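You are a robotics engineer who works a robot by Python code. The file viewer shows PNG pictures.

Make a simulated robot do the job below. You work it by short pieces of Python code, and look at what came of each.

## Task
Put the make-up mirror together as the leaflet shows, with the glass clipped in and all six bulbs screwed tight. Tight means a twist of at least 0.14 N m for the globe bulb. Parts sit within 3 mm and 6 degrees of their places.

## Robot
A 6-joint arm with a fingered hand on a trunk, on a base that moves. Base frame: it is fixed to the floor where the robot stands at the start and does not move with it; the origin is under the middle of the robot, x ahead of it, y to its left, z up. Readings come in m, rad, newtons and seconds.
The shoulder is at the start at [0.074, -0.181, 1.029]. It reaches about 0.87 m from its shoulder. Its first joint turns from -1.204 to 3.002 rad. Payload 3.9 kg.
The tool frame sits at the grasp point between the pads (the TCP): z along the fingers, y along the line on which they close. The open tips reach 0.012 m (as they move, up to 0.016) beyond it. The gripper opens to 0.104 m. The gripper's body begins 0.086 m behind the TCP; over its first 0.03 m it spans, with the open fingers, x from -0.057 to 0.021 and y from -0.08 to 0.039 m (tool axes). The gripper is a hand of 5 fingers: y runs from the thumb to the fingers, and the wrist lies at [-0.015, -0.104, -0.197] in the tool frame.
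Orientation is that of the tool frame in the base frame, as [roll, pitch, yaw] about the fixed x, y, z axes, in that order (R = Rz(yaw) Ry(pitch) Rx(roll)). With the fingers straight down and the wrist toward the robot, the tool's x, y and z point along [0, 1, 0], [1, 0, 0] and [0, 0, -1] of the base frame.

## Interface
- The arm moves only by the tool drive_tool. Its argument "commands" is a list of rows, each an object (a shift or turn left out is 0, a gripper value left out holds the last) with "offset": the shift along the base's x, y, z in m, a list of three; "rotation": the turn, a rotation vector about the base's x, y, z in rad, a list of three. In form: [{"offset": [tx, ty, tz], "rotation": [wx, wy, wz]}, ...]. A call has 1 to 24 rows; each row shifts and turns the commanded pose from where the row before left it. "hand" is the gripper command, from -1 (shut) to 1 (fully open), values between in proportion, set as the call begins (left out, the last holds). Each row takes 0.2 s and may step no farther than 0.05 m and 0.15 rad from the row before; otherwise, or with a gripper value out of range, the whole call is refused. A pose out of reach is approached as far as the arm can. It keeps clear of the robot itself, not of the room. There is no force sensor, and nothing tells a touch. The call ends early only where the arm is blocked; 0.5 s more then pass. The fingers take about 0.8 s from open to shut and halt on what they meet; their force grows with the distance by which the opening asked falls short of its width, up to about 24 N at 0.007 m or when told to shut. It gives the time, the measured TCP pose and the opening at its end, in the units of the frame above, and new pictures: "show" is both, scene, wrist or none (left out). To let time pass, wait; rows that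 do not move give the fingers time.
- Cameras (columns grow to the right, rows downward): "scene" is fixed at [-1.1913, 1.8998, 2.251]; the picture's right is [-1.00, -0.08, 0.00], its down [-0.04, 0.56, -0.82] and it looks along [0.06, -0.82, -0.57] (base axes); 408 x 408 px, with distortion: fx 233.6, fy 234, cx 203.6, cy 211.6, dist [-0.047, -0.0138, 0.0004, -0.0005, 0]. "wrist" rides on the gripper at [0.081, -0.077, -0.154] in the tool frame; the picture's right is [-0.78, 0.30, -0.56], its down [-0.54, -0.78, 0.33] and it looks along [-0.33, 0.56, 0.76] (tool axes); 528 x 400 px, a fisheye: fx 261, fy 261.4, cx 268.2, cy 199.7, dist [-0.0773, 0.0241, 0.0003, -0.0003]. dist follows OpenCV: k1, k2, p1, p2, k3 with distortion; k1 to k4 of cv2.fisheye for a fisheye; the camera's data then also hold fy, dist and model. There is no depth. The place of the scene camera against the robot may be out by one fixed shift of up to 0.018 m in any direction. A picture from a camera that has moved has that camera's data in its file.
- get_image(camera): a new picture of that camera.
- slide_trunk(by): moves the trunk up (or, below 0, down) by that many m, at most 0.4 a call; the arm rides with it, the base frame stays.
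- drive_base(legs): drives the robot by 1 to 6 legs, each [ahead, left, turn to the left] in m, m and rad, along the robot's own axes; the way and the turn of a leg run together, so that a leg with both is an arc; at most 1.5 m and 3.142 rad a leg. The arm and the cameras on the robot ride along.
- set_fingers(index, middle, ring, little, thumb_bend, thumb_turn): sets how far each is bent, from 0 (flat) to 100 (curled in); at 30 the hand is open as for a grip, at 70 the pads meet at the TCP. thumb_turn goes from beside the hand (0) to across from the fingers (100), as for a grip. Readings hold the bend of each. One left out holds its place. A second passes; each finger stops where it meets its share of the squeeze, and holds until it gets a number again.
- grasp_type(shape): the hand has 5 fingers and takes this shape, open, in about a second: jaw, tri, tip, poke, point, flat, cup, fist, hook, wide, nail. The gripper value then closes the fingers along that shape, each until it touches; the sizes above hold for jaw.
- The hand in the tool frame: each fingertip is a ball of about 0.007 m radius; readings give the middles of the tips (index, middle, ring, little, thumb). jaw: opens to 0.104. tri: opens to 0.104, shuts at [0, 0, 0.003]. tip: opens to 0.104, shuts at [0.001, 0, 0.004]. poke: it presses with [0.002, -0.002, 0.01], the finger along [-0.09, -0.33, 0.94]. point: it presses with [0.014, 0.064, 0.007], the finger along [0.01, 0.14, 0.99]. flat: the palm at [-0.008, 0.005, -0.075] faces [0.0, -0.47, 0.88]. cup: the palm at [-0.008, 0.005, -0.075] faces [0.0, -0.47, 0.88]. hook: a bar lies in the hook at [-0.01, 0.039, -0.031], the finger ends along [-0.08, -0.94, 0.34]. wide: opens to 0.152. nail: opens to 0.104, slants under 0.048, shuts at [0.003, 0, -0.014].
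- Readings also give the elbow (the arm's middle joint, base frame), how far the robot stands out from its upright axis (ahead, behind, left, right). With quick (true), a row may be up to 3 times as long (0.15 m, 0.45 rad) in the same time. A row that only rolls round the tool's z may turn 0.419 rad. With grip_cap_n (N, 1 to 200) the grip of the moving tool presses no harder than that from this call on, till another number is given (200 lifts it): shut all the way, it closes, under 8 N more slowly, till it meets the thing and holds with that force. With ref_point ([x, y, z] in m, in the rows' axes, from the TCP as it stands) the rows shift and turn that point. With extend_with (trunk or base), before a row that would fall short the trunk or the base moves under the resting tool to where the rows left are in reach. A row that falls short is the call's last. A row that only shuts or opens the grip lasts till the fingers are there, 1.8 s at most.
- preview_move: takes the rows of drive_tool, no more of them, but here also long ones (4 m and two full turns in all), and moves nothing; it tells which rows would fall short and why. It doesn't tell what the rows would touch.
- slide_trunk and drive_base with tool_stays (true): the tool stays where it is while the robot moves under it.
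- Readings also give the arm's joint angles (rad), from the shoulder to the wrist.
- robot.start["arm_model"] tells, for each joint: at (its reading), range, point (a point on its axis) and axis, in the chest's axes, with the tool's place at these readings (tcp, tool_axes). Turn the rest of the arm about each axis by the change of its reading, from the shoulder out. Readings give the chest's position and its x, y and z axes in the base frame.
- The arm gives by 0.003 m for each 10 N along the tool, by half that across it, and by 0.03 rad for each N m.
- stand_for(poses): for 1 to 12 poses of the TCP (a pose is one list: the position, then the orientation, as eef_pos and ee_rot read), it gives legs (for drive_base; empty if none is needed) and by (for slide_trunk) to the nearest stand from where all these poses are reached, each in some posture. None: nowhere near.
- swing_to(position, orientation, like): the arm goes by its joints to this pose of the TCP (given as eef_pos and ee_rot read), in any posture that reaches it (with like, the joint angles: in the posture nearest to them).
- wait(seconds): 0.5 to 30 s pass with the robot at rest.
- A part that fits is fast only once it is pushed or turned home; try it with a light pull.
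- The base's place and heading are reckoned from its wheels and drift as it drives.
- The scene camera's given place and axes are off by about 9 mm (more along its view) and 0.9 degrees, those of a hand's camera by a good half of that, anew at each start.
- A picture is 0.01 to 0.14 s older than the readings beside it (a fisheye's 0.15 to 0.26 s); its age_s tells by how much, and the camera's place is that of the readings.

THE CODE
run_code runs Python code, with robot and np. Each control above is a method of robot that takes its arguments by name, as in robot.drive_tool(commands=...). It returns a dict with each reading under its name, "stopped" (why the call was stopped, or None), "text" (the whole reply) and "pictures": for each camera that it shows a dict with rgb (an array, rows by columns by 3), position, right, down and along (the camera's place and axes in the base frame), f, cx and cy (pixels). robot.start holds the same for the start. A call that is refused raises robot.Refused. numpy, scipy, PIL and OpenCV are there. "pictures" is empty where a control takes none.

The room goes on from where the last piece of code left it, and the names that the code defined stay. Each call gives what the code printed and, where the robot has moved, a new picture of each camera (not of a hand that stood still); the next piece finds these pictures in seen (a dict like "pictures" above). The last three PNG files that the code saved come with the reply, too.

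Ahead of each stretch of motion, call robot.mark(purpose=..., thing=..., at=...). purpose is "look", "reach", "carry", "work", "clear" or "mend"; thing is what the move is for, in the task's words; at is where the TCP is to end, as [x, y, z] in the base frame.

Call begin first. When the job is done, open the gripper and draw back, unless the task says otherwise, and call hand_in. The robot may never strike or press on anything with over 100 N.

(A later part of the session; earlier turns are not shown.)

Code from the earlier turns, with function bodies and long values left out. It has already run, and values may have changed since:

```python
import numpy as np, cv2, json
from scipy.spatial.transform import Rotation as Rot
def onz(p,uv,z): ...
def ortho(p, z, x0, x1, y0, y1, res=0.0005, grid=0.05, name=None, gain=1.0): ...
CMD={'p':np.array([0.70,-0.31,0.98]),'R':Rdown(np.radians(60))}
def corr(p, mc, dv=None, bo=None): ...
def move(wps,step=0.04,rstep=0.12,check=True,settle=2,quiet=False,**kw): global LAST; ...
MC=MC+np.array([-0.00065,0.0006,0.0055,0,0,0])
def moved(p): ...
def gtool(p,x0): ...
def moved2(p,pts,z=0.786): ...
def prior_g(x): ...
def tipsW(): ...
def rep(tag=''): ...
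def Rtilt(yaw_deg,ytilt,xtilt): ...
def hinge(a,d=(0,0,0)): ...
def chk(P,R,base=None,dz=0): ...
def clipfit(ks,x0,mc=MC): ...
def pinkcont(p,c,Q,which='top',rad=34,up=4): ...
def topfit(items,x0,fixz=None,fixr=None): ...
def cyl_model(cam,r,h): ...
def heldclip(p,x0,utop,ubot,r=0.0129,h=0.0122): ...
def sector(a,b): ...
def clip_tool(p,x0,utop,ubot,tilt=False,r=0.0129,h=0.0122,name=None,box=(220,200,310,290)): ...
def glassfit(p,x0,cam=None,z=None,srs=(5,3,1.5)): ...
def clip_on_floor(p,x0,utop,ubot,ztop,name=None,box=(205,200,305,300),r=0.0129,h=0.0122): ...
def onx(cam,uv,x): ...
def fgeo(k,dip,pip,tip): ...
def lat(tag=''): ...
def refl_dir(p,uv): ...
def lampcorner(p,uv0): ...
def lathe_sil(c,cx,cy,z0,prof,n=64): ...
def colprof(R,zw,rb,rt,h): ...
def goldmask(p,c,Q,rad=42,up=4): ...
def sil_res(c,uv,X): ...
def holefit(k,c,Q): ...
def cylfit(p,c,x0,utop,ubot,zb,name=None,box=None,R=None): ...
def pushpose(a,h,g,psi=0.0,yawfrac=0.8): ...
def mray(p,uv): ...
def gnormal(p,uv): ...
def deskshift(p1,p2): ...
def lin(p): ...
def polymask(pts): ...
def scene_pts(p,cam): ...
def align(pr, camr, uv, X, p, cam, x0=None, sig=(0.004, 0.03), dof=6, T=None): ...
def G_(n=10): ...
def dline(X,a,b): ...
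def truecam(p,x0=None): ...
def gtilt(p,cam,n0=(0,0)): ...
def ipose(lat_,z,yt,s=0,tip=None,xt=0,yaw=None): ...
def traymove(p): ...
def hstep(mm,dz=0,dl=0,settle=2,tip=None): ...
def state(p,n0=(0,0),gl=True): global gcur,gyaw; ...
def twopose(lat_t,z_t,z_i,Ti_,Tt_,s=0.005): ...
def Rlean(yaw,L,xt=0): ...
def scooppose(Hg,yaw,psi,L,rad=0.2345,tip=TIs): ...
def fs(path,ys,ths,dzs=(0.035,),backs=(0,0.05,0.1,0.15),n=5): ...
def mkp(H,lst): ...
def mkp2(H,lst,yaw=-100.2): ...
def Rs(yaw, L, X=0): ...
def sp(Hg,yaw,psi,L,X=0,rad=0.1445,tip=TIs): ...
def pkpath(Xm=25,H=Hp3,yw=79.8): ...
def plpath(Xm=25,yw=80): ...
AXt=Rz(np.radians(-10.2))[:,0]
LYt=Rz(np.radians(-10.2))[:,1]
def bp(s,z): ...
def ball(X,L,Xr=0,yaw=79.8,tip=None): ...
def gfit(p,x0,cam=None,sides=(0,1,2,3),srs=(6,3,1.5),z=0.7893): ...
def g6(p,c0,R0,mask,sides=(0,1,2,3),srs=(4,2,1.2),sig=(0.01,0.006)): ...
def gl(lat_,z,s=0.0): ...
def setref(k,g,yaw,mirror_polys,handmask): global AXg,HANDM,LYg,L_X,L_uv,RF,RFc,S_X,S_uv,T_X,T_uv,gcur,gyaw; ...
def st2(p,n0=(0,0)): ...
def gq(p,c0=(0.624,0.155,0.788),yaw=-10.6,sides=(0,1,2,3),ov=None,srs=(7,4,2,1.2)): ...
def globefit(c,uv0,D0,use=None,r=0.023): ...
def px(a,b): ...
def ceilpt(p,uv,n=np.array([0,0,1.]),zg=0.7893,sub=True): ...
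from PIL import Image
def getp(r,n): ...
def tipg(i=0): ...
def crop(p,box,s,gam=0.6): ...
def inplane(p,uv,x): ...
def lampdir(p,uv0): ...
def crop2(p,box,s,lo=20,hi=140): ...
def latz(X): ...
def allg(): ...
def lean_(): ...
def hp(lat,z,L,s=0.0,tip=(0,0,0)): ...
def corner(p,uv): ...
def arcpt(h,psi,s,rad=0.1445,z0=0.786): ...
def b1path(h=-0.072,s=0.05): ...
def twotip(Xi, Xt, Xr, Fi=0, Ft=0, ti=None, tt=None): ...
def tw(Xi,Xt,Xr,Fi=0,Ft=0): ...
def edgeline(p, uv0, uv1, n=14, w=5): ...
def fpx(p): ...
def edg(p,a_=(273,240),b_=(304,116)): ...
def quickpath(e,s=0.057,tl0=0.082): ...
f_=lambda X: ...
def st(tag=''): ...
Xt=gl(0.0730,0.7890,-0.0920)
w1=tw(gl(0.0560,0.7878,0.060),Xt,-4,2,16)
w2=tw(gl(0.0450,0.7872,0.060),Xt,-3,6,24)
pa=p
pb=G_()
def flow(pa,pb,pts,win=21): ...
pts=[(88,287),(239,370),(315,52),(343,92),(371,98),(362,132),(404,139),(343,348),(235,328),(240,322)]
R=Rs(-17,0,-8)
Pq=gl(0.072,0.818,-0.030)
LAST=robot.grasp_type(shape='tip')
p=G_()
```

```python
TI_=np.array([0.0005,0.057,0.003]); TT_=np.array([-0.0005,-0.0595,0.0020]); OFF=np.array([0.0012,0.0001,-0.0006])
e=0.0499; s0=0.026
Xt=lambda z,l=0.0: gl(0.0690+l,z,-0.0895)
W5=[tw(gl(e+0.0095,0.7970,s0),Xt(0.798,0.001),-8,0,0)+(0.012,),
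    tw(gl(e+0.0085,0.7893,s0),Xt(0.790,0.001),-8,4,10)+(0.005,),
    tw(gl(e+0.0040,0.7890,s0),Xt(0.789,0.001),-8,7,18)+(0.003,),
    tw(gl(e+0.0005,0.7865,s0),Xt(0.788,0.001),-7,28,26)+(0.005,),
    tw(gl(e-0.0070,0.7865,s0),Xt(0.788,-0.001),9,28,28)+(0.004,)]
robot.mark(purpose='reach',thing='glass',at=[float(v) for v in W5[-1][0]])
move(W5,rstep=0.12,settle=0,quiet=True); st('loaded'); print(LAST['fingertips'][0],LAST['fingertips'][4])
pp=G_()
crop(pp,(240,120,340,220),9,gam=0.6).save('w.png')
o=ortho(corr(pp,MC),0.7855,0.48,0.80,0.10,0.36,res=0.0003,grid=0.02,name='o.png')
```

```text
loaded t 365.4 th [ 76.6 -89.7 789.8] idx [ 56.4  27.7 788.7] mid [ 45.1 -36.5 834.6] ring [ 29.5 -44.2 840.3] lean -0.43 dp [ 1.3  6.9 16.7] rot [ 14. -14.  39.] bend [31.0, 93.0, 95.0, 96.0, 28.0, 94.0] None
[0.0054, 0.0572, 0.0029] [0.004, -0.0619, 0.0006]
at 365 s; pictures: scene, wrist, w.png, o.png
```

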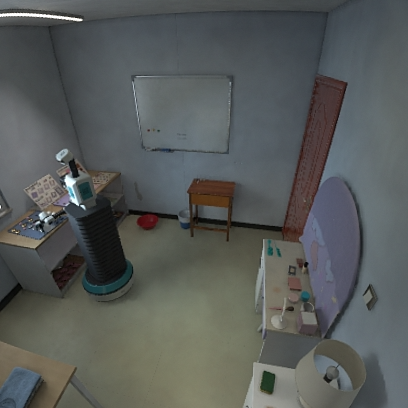

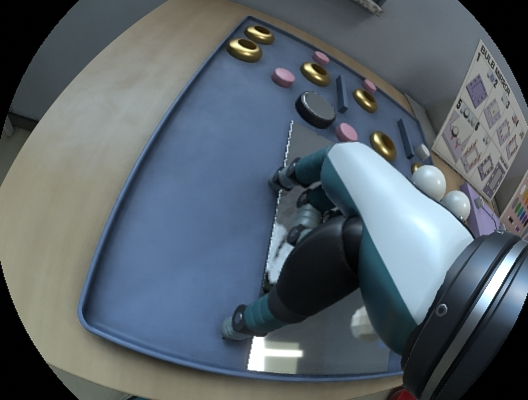

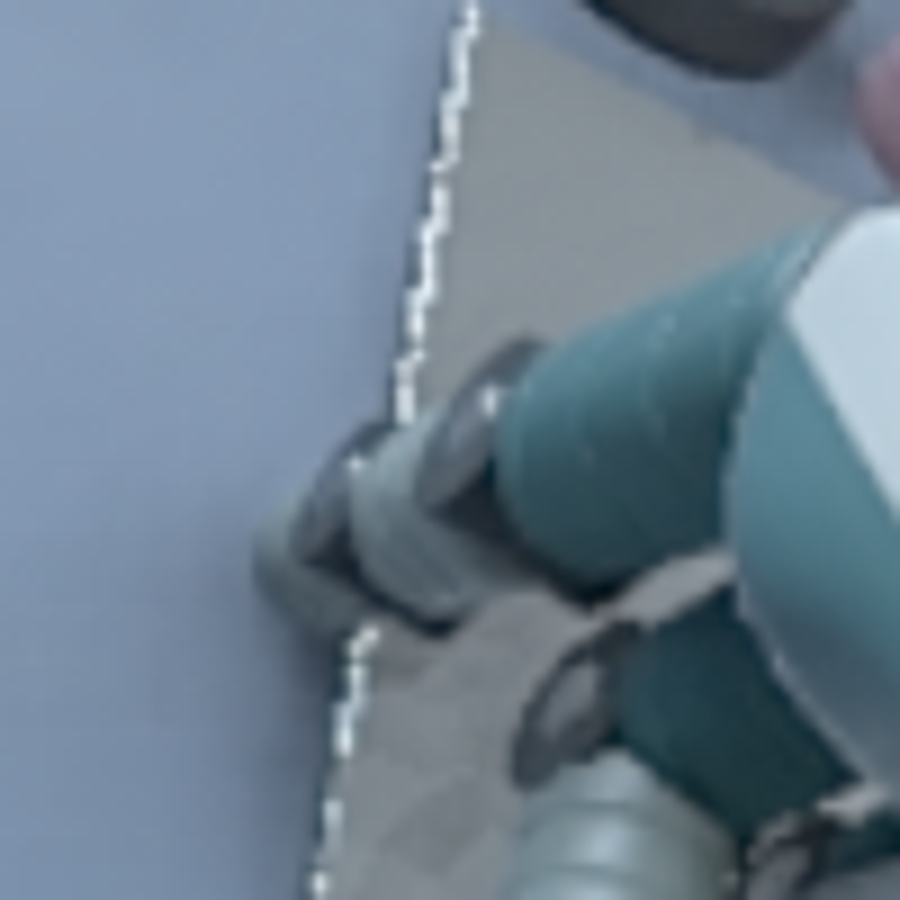

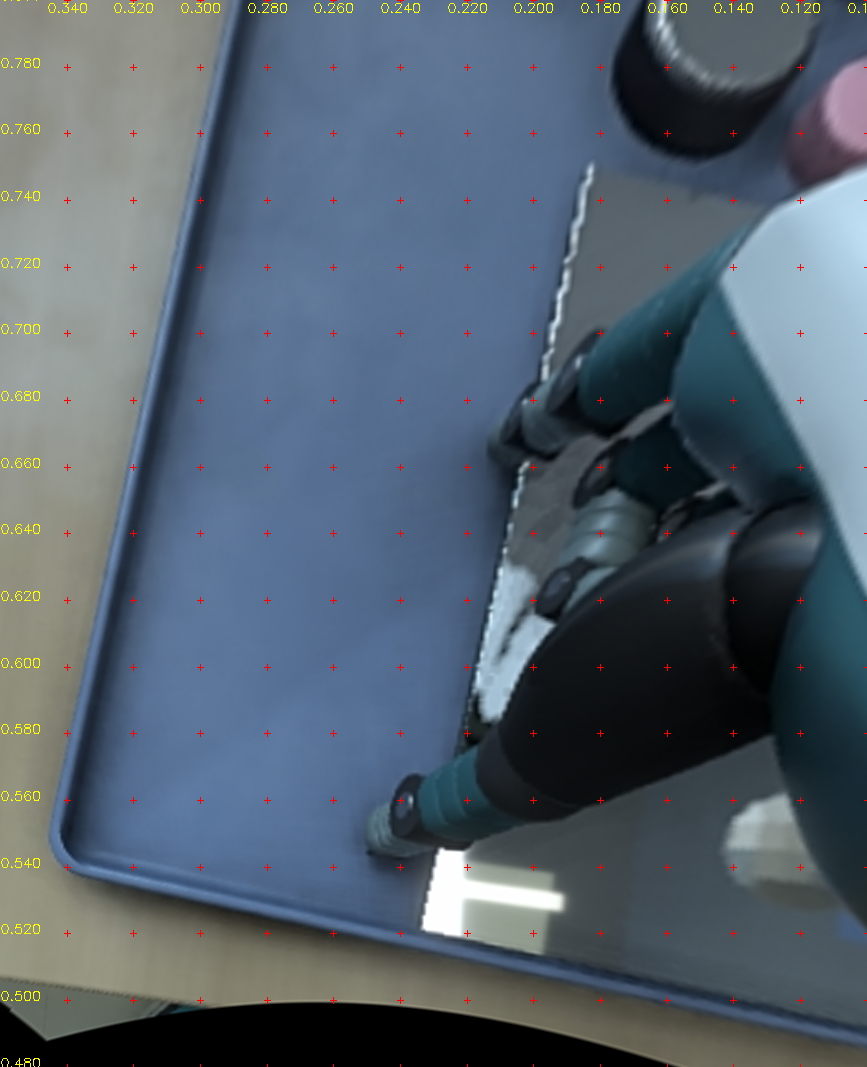

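```python
e=0.0505
def quick5(e,s=0.028):
    out=[]
    for dz_,X_,ce,Ft_,tl in [(0.008,-6,-0.007,34,0.0),(0.016,-20,-0.006,36,0.001),(0.022,-32,-0.005,36,0.002),(0.026,-42,-0.005,34,0.003)]:
        psi=np.arcsin(dz_/0.144); el=e-0.138*(1-np.cos(psi))
        out.append(tw(gl(el+ce,0.7880+dz_,s),gl(0.069+tl,0.7880,-0.0895),X_,-1,Ft_))
    return out
qp=quick5(e)
print([round(float(chk(*q_)[0]),2) for q_ in qp], qp[-1][0]+qp[-1][1]@np.array([0.081,-0.077,-0.154]))
robot.mark(purpose='work',thing='glass',at=[float(v) for v in qp[-1][0]])
move(qp[:3],step=0.05,rstep=0.32,settle=1,quiet=True,quick=True); st('lift'); print(LAST['fingertips'][0],LAST['fingertips'][4])
p=G_()
crop(p,(150,60,400,400),4,gam=0.7).save('w.png')
```

```text
[0.28, 0.25, 0.26, 0.28] [0.5931 0.4055 0.8319]
lift t 366.8 th [ 71.5 -85.5 790. ] idx [ 48.1  28.6 809.7] mid [ 81.5 -36.6 842.2] ring [ 74.8 -46.1 856.3] lean -11.94 dp [-0.3  4.7  7.3] rot [12. 36. -2.] bend [30.0, 93.0, 95.0, 96.0, 0.0, 100.0] None
[0.0004, 0.0594, 0.002] [-0.0052, -0.0586, -0.0002]
at 367 s; pictures: scene, wrist, w.png
```

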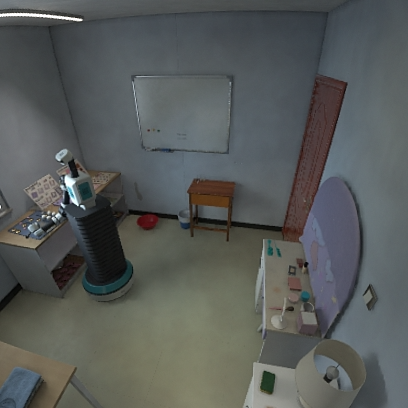

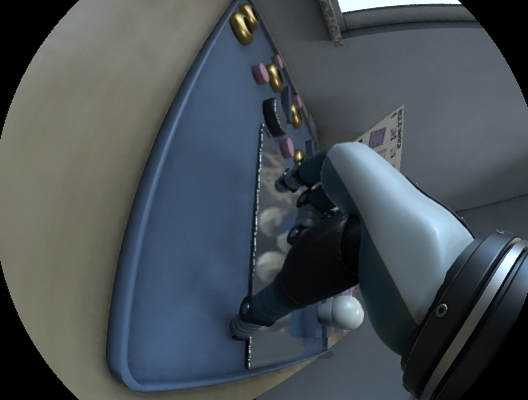

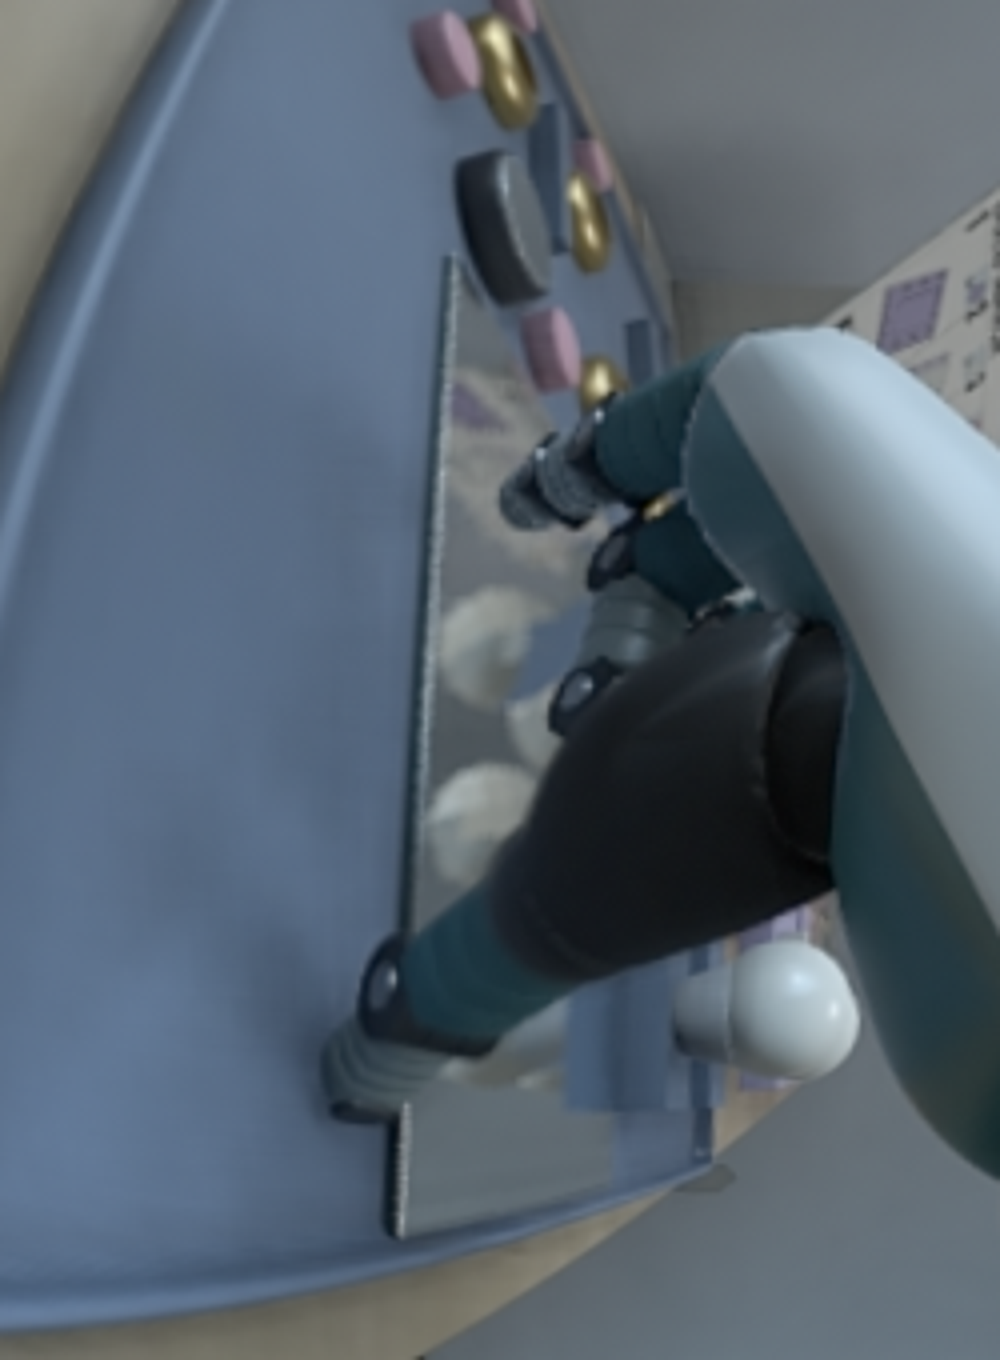

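```python
pa=G_()
LAST=robot.wait(seconds=3.0); st('wait'); print(LAST['fingertips'][0],LAST['fingertips'][4])
pb=G_()
pts=[(128,385),(249,366),(245,25),(260,73),(275,118),(346,312),(236,330),(243,318),(283,185)]
print(np.round(flow(p,pa,pts,15),2).tolist())
print(np.round(flow(pa,pb,pts,15),2).tolist())
```

```text
wait t 370.1 th [ 70.2 -85.7 790.6] idx [ 48.   29.2 810.9] mid [ 81.  -36.  843.7] ring [ 74.3 -45.4 857.8] lean -11.67 dp [0.2 4.2 8.8] rot [10. 41.  4.] bend [30.0, 93.0, 95.0, 96.0, 32.0, 99.0] None
[0.0004, 0.0594, 0.002] [-0.005, -0.0593, 0.0009]
[[-1.0299999713897705, -1.0299999713897705], [-1.100000023841858, -0.4699999988079071], [-0.9700000286102295, 0.7699999809265137], [-1.0299999713897705, 0.4399999976158142], [-1.309999942779541, -0.15000000596046448], [-1.0, 0.4399999976158142], [-0.6000000238418579, 0.25999999046325684], [-0.23999999463558197, 1.2999999523162842], [0.009999999776482582, -0.019999999552965164]]
[[-4.929999828338623, -0.9200000166893005], [-2.9800000190734863, 1.4700000286102295], [0.009999999776482582, 0.07000000029802322], [-0.11999999731779099, 0.4699999988079071], [-2.109999895095825, -5.309999942779541], [-1.0399999618530273, 0.5699999928474426], [-1.1699999570846558, -0.8199999928474426], [-3.4000000953674316, 2.0299999713897705], [-0.07000000029802322, 0.03999999910593033]]
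at 370 s; pictures: scene, wrist
```

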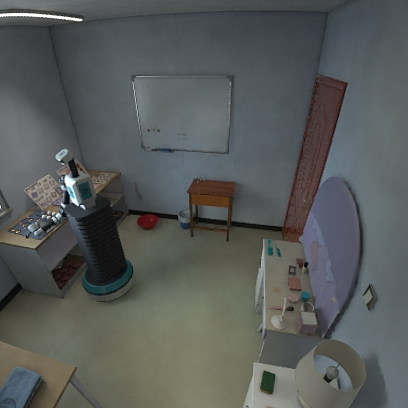

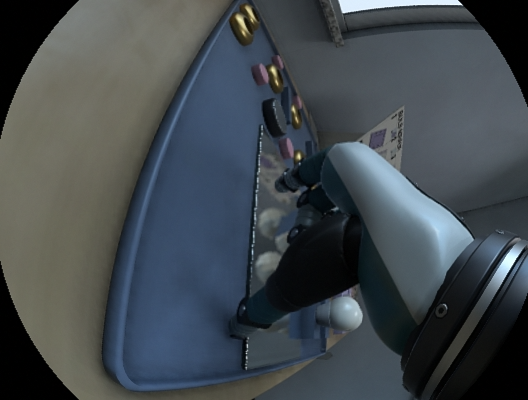

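```python
def tw2(lat_i,z_i,s_i,gam,z_t,Xr,Fi=0,Ft=0,eh=-12.0):
    span=np.linalg.norm(TI_-TT_); Xi=gl(lat_i,z_i,s_i); hs_=np.sqrt(span**2-(z_i-z_t)**2)
    a=np.radians(eh-gam); Xt=Xi-np.array([np.cos(a),np.sin(a),0])*hs_; Xt[2]=z_t
    return tw(Xi,Xt,Xr,Fi,Ft)
TI_=np.array([0.0005,0.054,0.003]); TT_=np.array([-0.0005,-0.055,0.002])
for nm,a in [('start',(0.059,0.789,0.0,45,0.789,0)),('lift',(0.052,0.803,0,45,0.789,-10)),('roll',(0.048,0.82,0,45,0.789,-35)),('yaw',(0.045,0.82,0.0,20,0.789,-35)),('yaw',(0.045,0.82,0.02,-5,0.789,-35))]:
    P_,R_=tw2(*a); print(nm,np.round(P_,3),chk(P_,R_))
o=ortho(corr(pb,MC),0.7860,0.48,0.80,0.15,0.38,res=0.0004,grid=0.02,name='o.png')
```

```text
start [0.606 0.261 0.792] (np.float64(0.29), array([ 0.19,  0.17,  0.  ,  1.31, -0.45, -1.72,  1.88]))
lift [0.605 0.254 0.799] (np.float64(0.19), array([ 0.31,  0.15,  0.  ,  1.11, -0.56, -1.81,  1.8 ]))
roll [0.606 0.25  0.807] (-1, None)
yaw [0.589 0.231 0.807] (np.float64(0.23), array([ 0.31,  0.08,  0.  ,  0.95, -0.91, -1.78,  1.39]))
yaw [0.601 0.206 0.807] (np.float64(0.19), array([ 0.02,  0.12,  0.  ,  1.3 , -1.  , -1.46,  1.14]))
at 370 s; pictures: o.png
```

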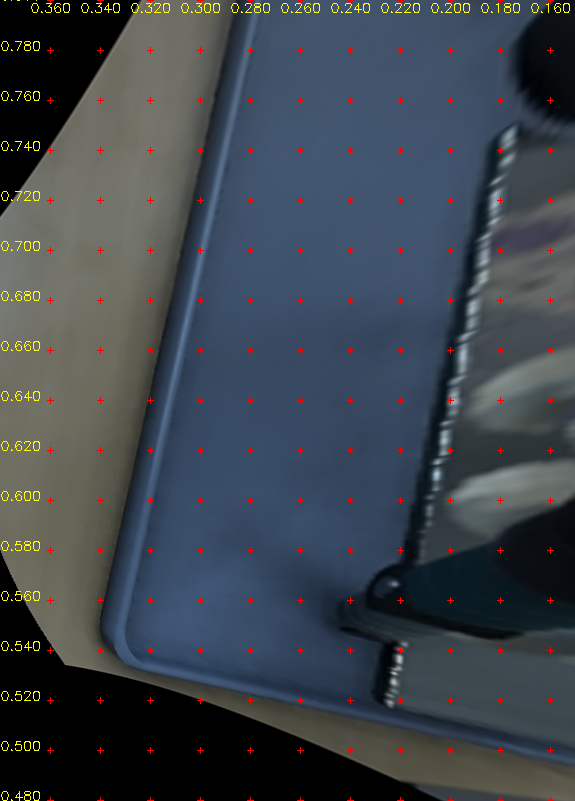

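```python
P_,R_=tw2(0.062,0.803,0.003,43,0.803,0)
robot.mark(purpose='mend',thing='glass',at=[float(v) for v in P_])
move([(CMD['p']+np.array([0,0.003,0.022]),Rs(-24,-8,-25)),(P_,R_)],step=0.02,rstep=0.14,settle=1,quiet=True,hand=0.82); st(); print(LAST['fingertips'][0],LAST['fingertips'][4])
p=G_()
o=ortho(corr(p,MC),0.7855,0.48,0.80,0.10,0.36,res=0.0003,grid=0.02,name='o.png')
```

```text
t 372.2 th [139.6 -73.5 802.1] idx [ 61.4   3.1 801.9] mid [ 96.9 -44.5 852.5] ring [ 88.6 -57.9 861.2] lean -0.38 dp [ 1.2  0.9 -0.3] rot [1. 3. 4.] bend [33.0, 93.0, 95.0, 96.0, 33.0, 98.0] None
[-0.0005, 0.0549, 0.0043] [0.0005, -0.0546, 0.0033]
at 372 s; pictures: scene, wrist, o.png
```

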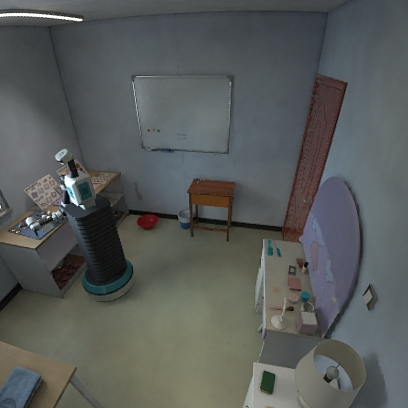

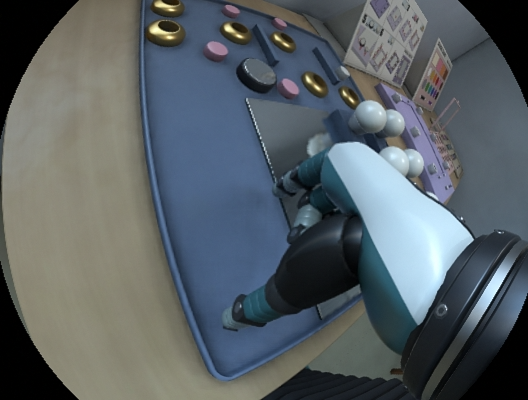

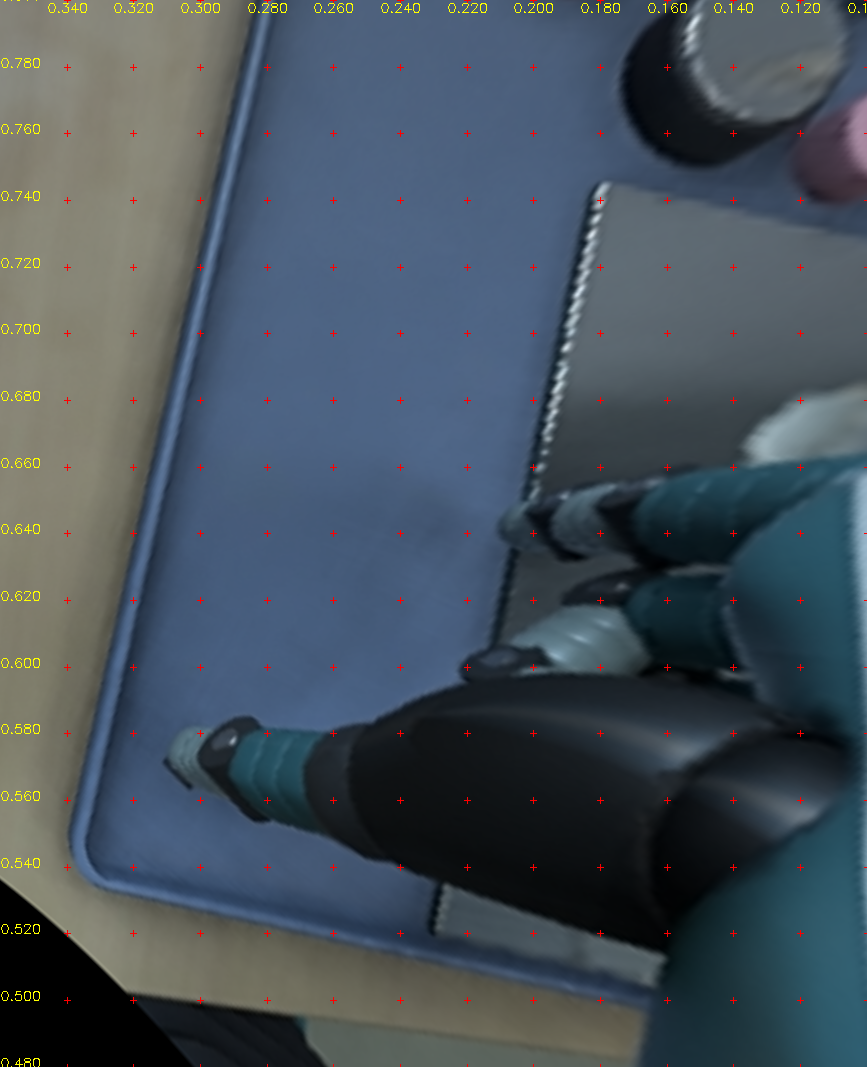

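```python
TI_=np.array([-0.0003,0.0549,0.0040]); TT_=np.array([0.0003,-0.0548,0.0030]); e=0.0486
W6=[tw2(e+0.0120,0.7900,0.003,43,0.7905,0,4,6)+(0.005,),
    tw2(e+0.0065,0.7895,0.000,43,0.7900,0,7,10)+(0.003,),
    tw2(e+0.0060,0.7888,0.000,43,0.7885,0,14,26)+(0.004,)]
robot.mark(purpose='reach',thing='glass',at=[float(v) for v in W6[-1][0]])
move(W6,rstep=0.1,settle=0,quiet=True); st('touch'); print(LAST['fingertips'][0],LAST['fingertips'][4])
move([tw2(e+0.0010,0.7888,-0.0045,46.5,0.7885,0,14,28)],step=0.002,rstep=0.02,settle=1,quiet=True,hand=1.0); st('loaded'); print(LAST['fingertips'][0],LAST['fingertips'][4])
pp=G_()
crop(pp,(235,130,335,230),9,gam=0.6).save('w.png')
o=ortho(corr(pp,MC),0.7855,0.48,0.80,0.10,0.36,res=0.0003,grid=0.02,name='o.png')
```

```text
touch t 374.5 th [136.4 -78.9 788.5] idx [ 57.2   1.6 787.2] mid [ 91.7 -47.1 837.5] ring [ 83.2 -60.6 846. ] lean -0.49 dp [ 2.8  3.  10.3] rot [24.  4.  2.] bend [33.0, 93.0, 95.0, 96.0, 33.0, 97.0] None
[-0.0005, 0.0549, 0.0043] [-0.0002, -0.058, 0.002]
loaded t 376.3 th [137.3 -80.3 789.3] idx [ 55.4   1.5 790.5] mid [ 90.6 -47.3 838. ] ring [ 82.8 -61.2 846.4] lean -1.41 dp [ 5.4  3.7 11.5] rot [16. -8. 18.] bend [34.0, 93.0, 95.0, 96.0, 34.0, 98.0] None
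[0.0017, 0.0543, 0.0025] [-0.0022, -0.0614, 0.0008]
at 377 s; pictures: scene, wrist, w.png, o.png
```

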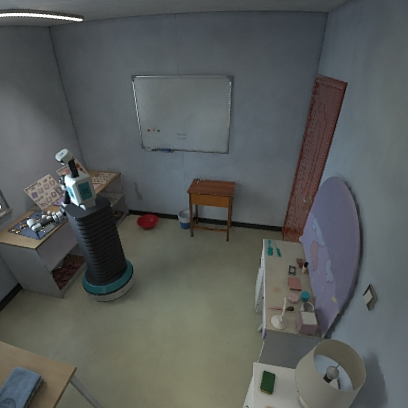

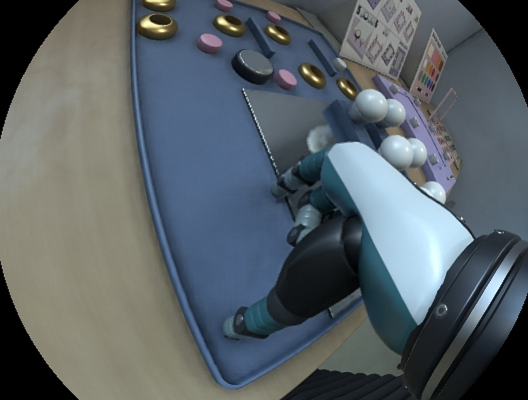

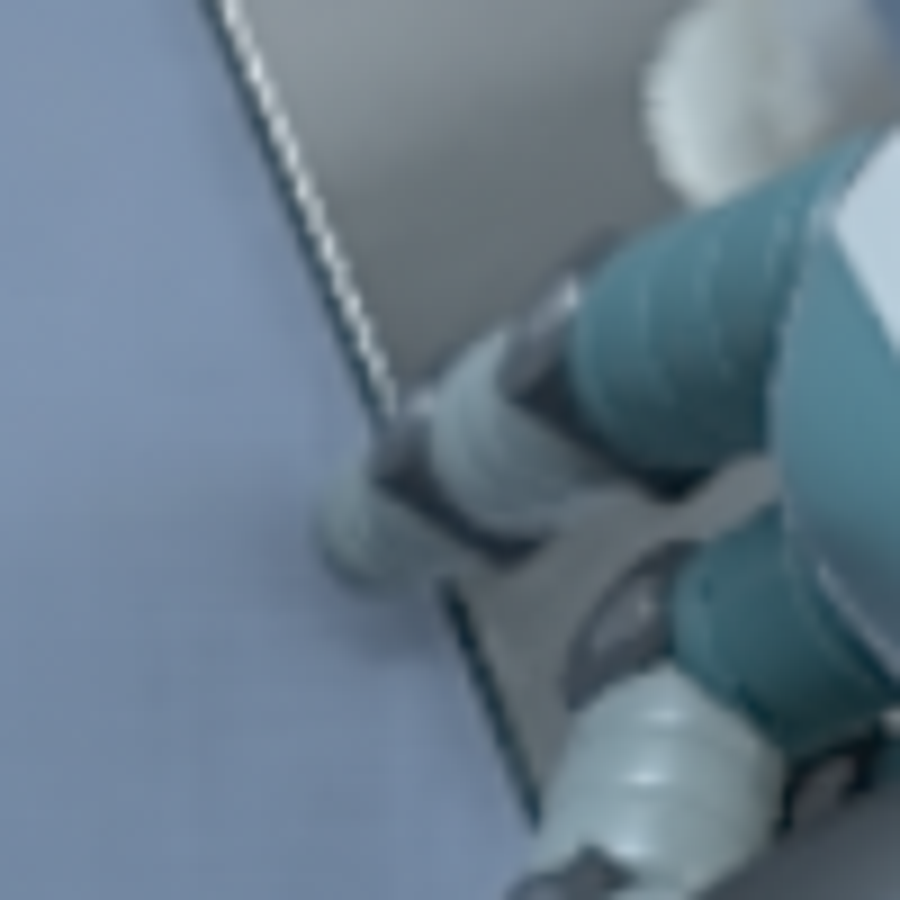

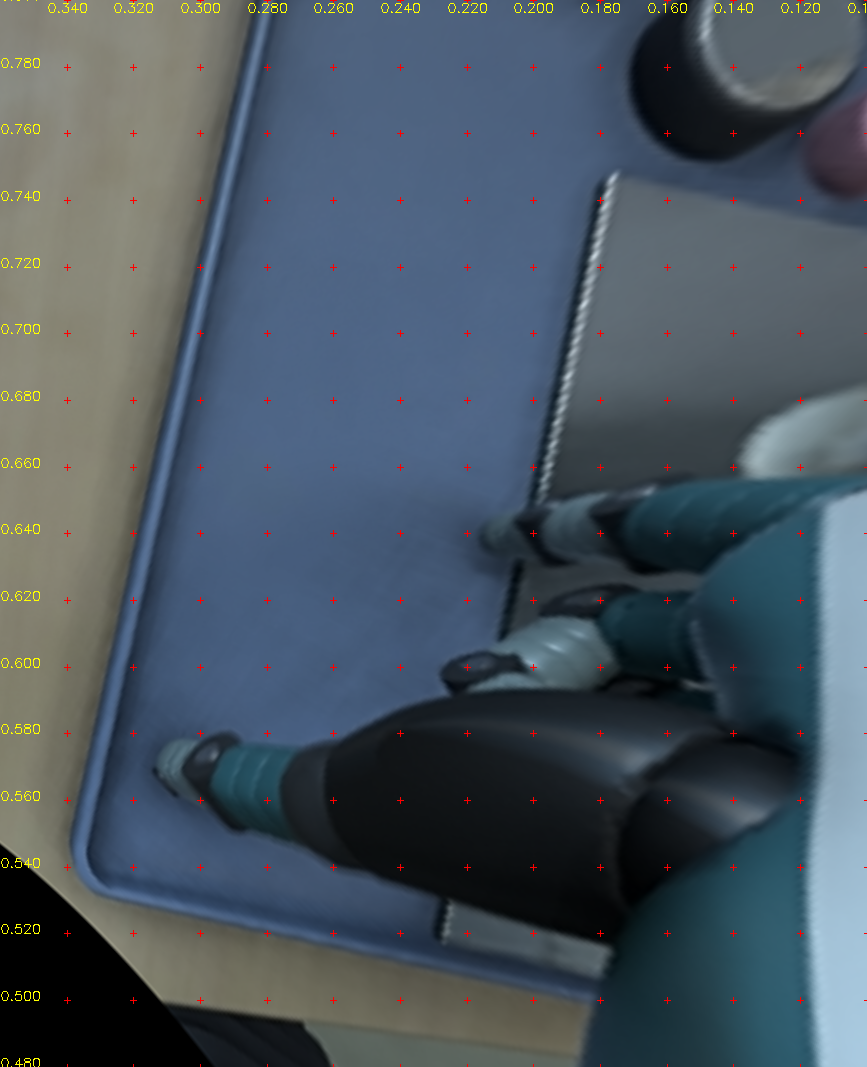

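```python
W7=[tw2(e-0.0005,0.7925,-0.0045,47.5,0.7885,0,-1,30),tw2(e-0.0015,0.8010,-0.0045,48.0,0.7885,-2,-1.5,30)]
robot.mark(purpose='work',thing='glass',at=[float(v) for v in W7[-1][0]])
move(W7,step=0.004,rstep=0.05,settle=0,quiet=True); st('lift'); print(LAST['fingertips'][0],LAST['fingertips'][4])
p=G_()
im=Image.new('RGB',(1600,1280)); im.paste(crop(pp,(200,60,400,380),4,gam=0.7),(0,0)); im.paste(crop(p,(200,60,400,380),4,gam=0.7),(800,0)); im.save('w.png')
```

```text
lift t 378.1 th [138.1 -79.9 791.5] idx [ 49.9  -2.6 804.8] mid [ 94.3 -52.2 844.9] ring [ 87.8 -66.7 853.5] lean -7.19 dp [1.  3.6 8.5] rot [37. 19. 11.] bend [32.0, 93.0, 95.0, 96.0, 38.0, 99.0] None
[0.0002, 0.057, 0.0011] [-0.0001, -0.061, -0.0003]
at 378 s; pictures: scene, wrist, w.png
```

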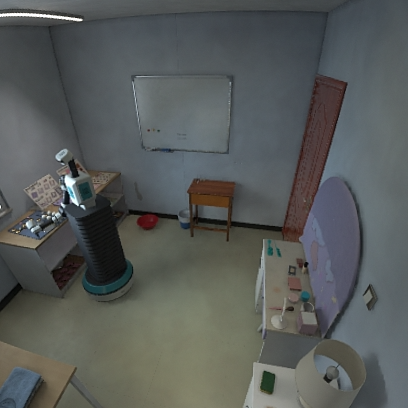

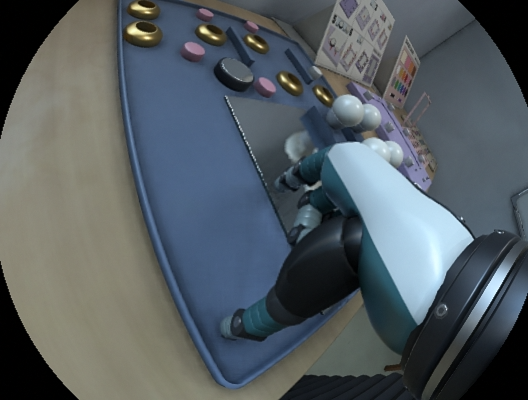

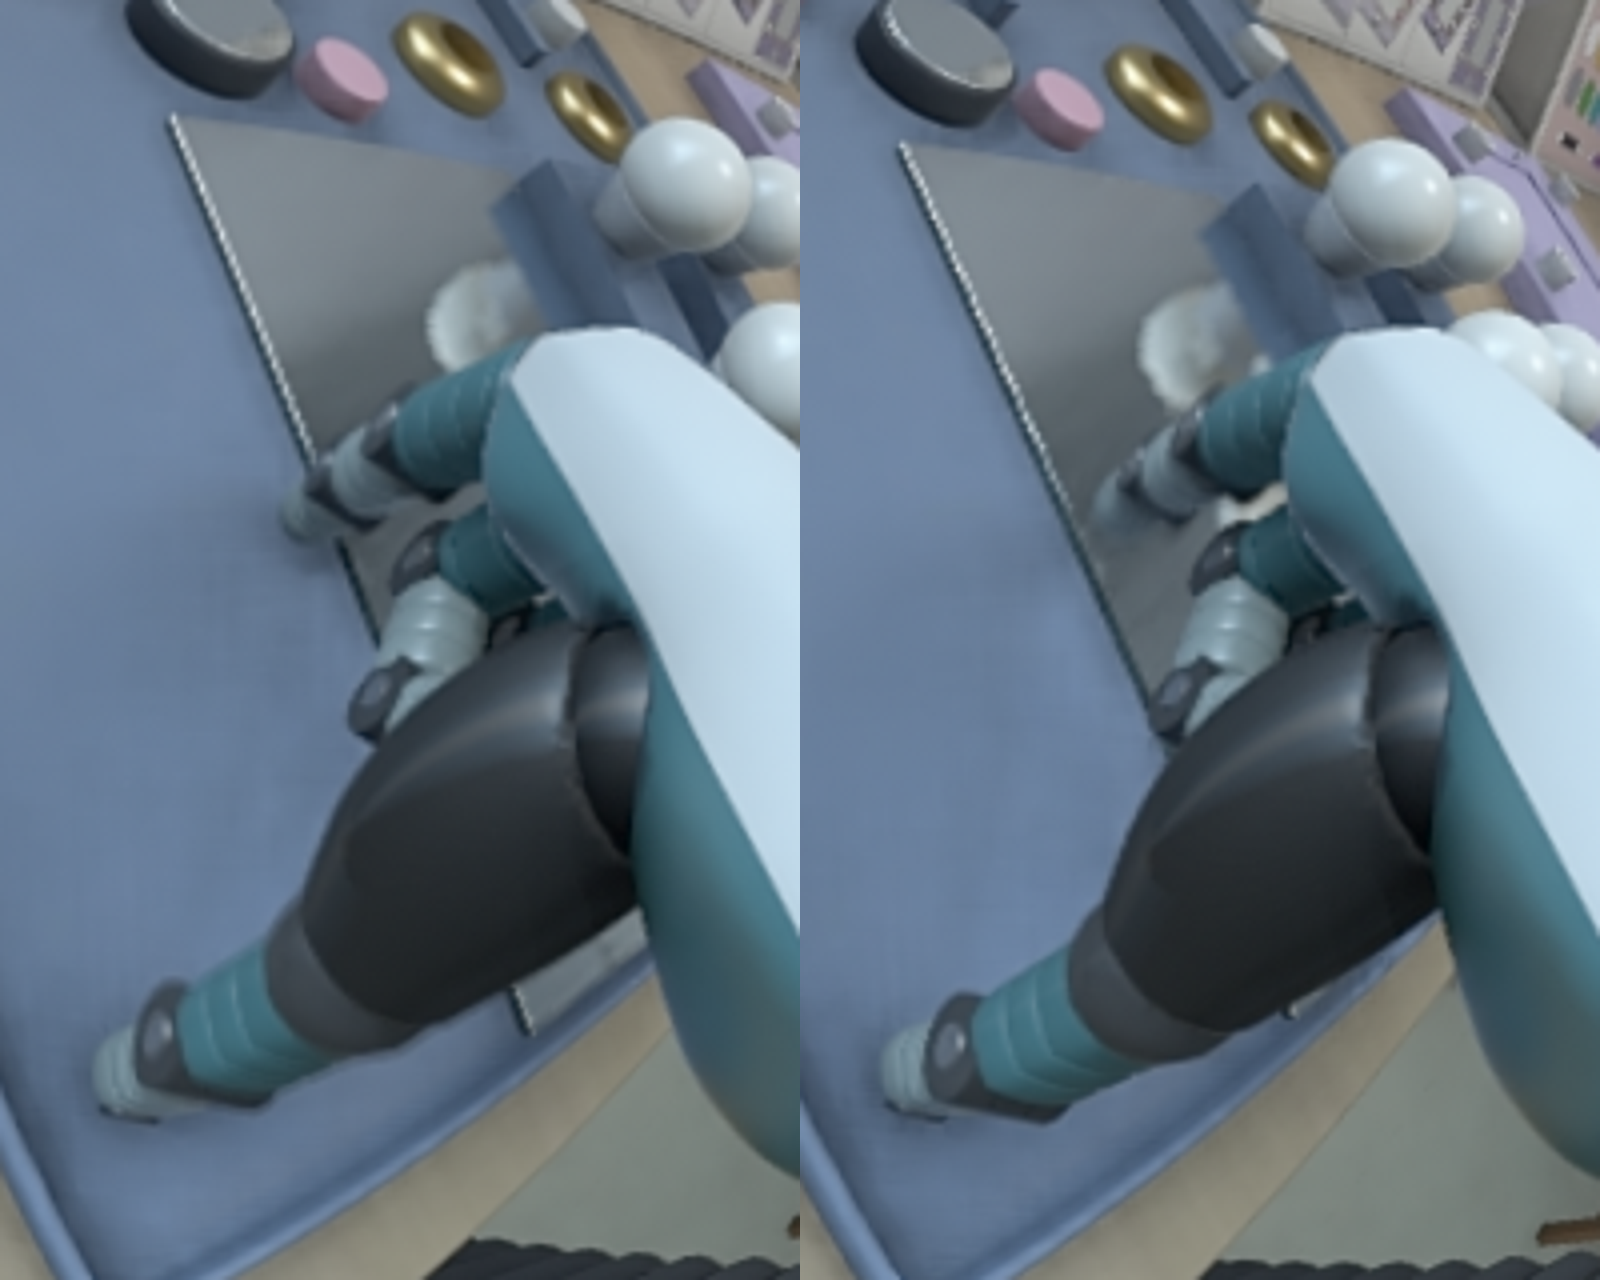

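```python
o=ortho(corr(p,MC),0.7855,0.48,0.80,0.10,0.36,res=0.0003,grid=0.02,name='o.png')
TI_=np.array([-0.0003,0.0520,0.0036]); TT_=np.array([0.0003,-0.0525,0.0030]); e=0.0467
robot.mark(purpose='mend',thing='glass',at=[float(v) for v in tw2(e+0.007,0.789,0,48,0.789,0)[0]])
move([tw2(e+0.0100,0.8040,0.001,48,0.7990,0)+(0.008,),tw2(e+0.0125,0.7990,0.002,48,0.7990,0)+(0.003,)],rstep=0.06,settle=0,quiet=True,hand=0.72)
W6=[tw2(e+0.0120,0.7900,0.002,48,0.7905,0,3,5)+(0.005,),
    tw2(e+0.0055,0.7897,0.000,48,0.7900,0,5,8)+(0.003,),
    tw2(e+0.0050,0.7895,0.000,48,0.7885,0,8,32)+(0.004,)]
move(W6,rstep=0.1,settle=0,quiet=True); st('touch'); print(LAST['fingertips'][0],LAST['fingertips'][4])
```

```text
touch t 382.3 th [136.1 -66.  791.1] idx [ 58.6  -1.9 790.8] mid [ 92.1 -41.7 849.3] ring [ 81.8 -55.9 855. ] lean -1.24 dp [ 3.7  2.8 14. ] rot [32.  2. -1.] bend [38.0, 98.0, 99.0, 100.0, 35.0, 98.0] None
[-0.0009, 0.0457, 0.0051] [0.0006, -0.0548, 0.0026]
at 382 s; pictures: scene, wrist, o.png
```

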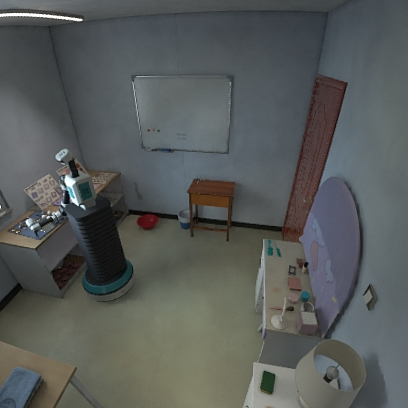

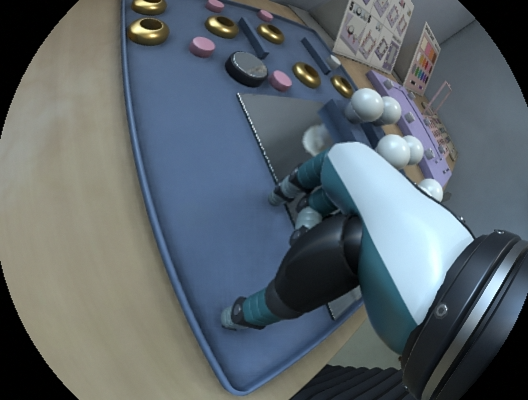

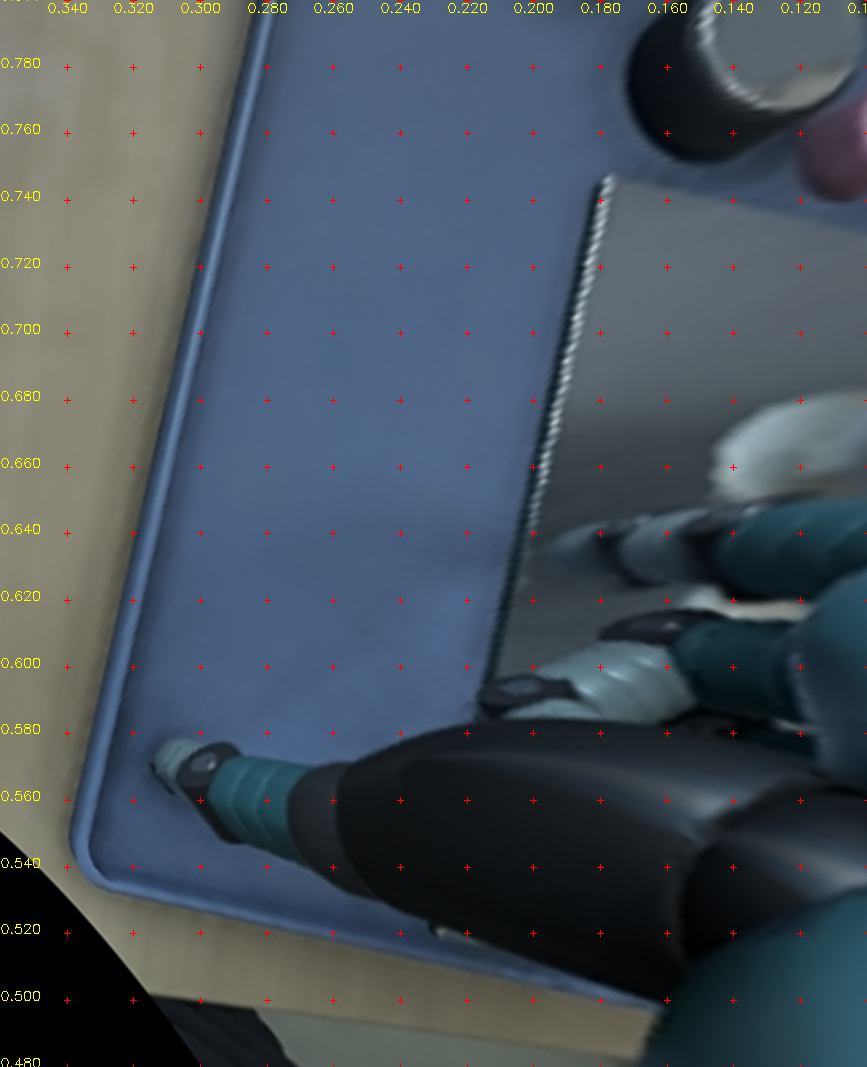

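```python
Rn=Rot.from_rotvec([0,0,np.radians(-4.3)]).as_matrix()@CMD['R']
Pn=CMD['p']-LYt*0.002+AXt*0.001
robot.mark(purpose='work',thing='glass',at=[float(v) for v in Pn])
move([(Pn,Rn)],step=0.002,rstep=0.02,settle=2,quiet=True,hand=1.0); st('loaded'); print(LAST['fingertips'][0],LAST['fingertips'][4])
pp=G_()
crop(pp,(235,130,335,230),9,gam=0.6).save('w.png')
def edge2(p,a_,b_,z=0.7855):
    c=corr(p,MC); e_=edgeline(p,a_,b_,n=8,w=9)
    W_=np.array([latz(onz(c,u,z)) for u in e_]); f=np.polyfit(W_[:,1],W_[:,0],1); print(' edge at s=0: %.1f slope %.3f res %.2f'%(f[1],f[0],np.std(np.polyval(f,W_[:,1])-W_[:,0])))
edge2(pp,(270,170),(240,98))
```

```text
loaded t 384.1 th [146.9 -69.8 789.4] idx [ 55.2   1.5 788.9] mid [ 96.5 -43.  839. ] ring [ 88.9 -57.7 847. ] lean -1.18 dp [ 1.9  9.  11.2] rot [30.  4. 21.] bend [33.0, 93.0, 95.0, 96.0, 35.0, 99.0] None
[0.0004, 0.0543, 0.0043] [-0.0005, -0.0618, 0.0014]
 edge at s=0: 38.9 slope 0.065 res 2.77
at 384 s; pictures: scene, wrist, w.png
```

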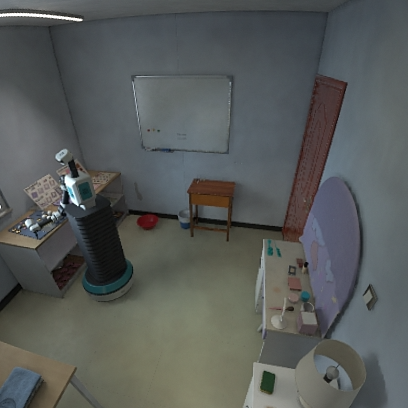

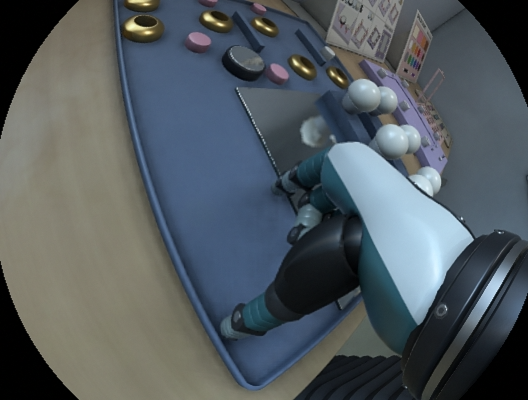

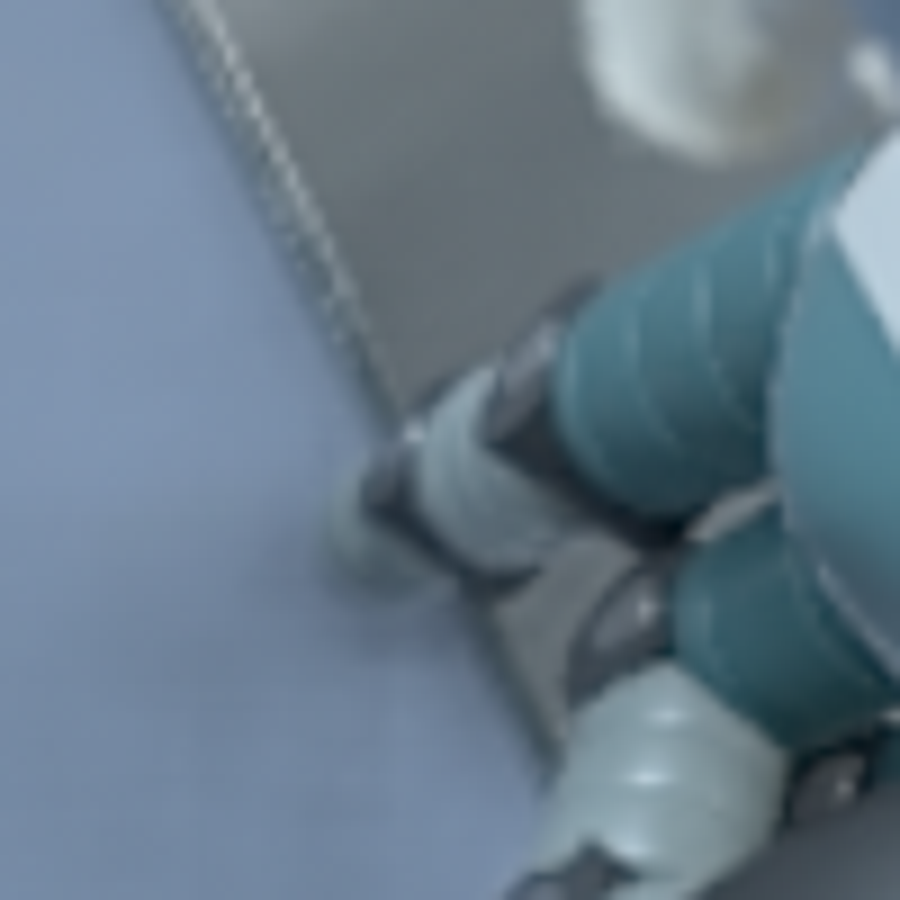

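```python
p=G_(); 
print(np.round(flow(pp,p,[(250,385),(237,88),(143,28),(198,42),(277,73),(365,95),(235,328),(283,185)],15),1).tolist())
edge2(p,(268,168),(237,94))
o=ortho(corr(p,MC),0.7855,0.48,0.80,0.10,0.36,res=0.0003,grid=0.02,name='o.png')
crop(p,(235,130,335,230),9,gam=0.6).save('w.png')
r=robot.get_image(camera='wrist'); print([k for k in r.keys()])
```

```text
[[1.899999976158142, -6.5], [5.699999809265137, -3.4000000953674316], [7.599999904632568, -3.5], [7.400000095367432, -2.5999999046325684], [5.699999809265137, -1.7999999523162842], [4.199999809265137, -0.20000000298023224], [4.199999809265137, -2.799999952316284], [3.200000047683716, -4.300000190734863]]
 edge at s=0: 38.1 slope -0.083 res 0.44
['stopped', 'text', 'taken', 'pictures']
at 385 s; pictures: o.png, w.png
```

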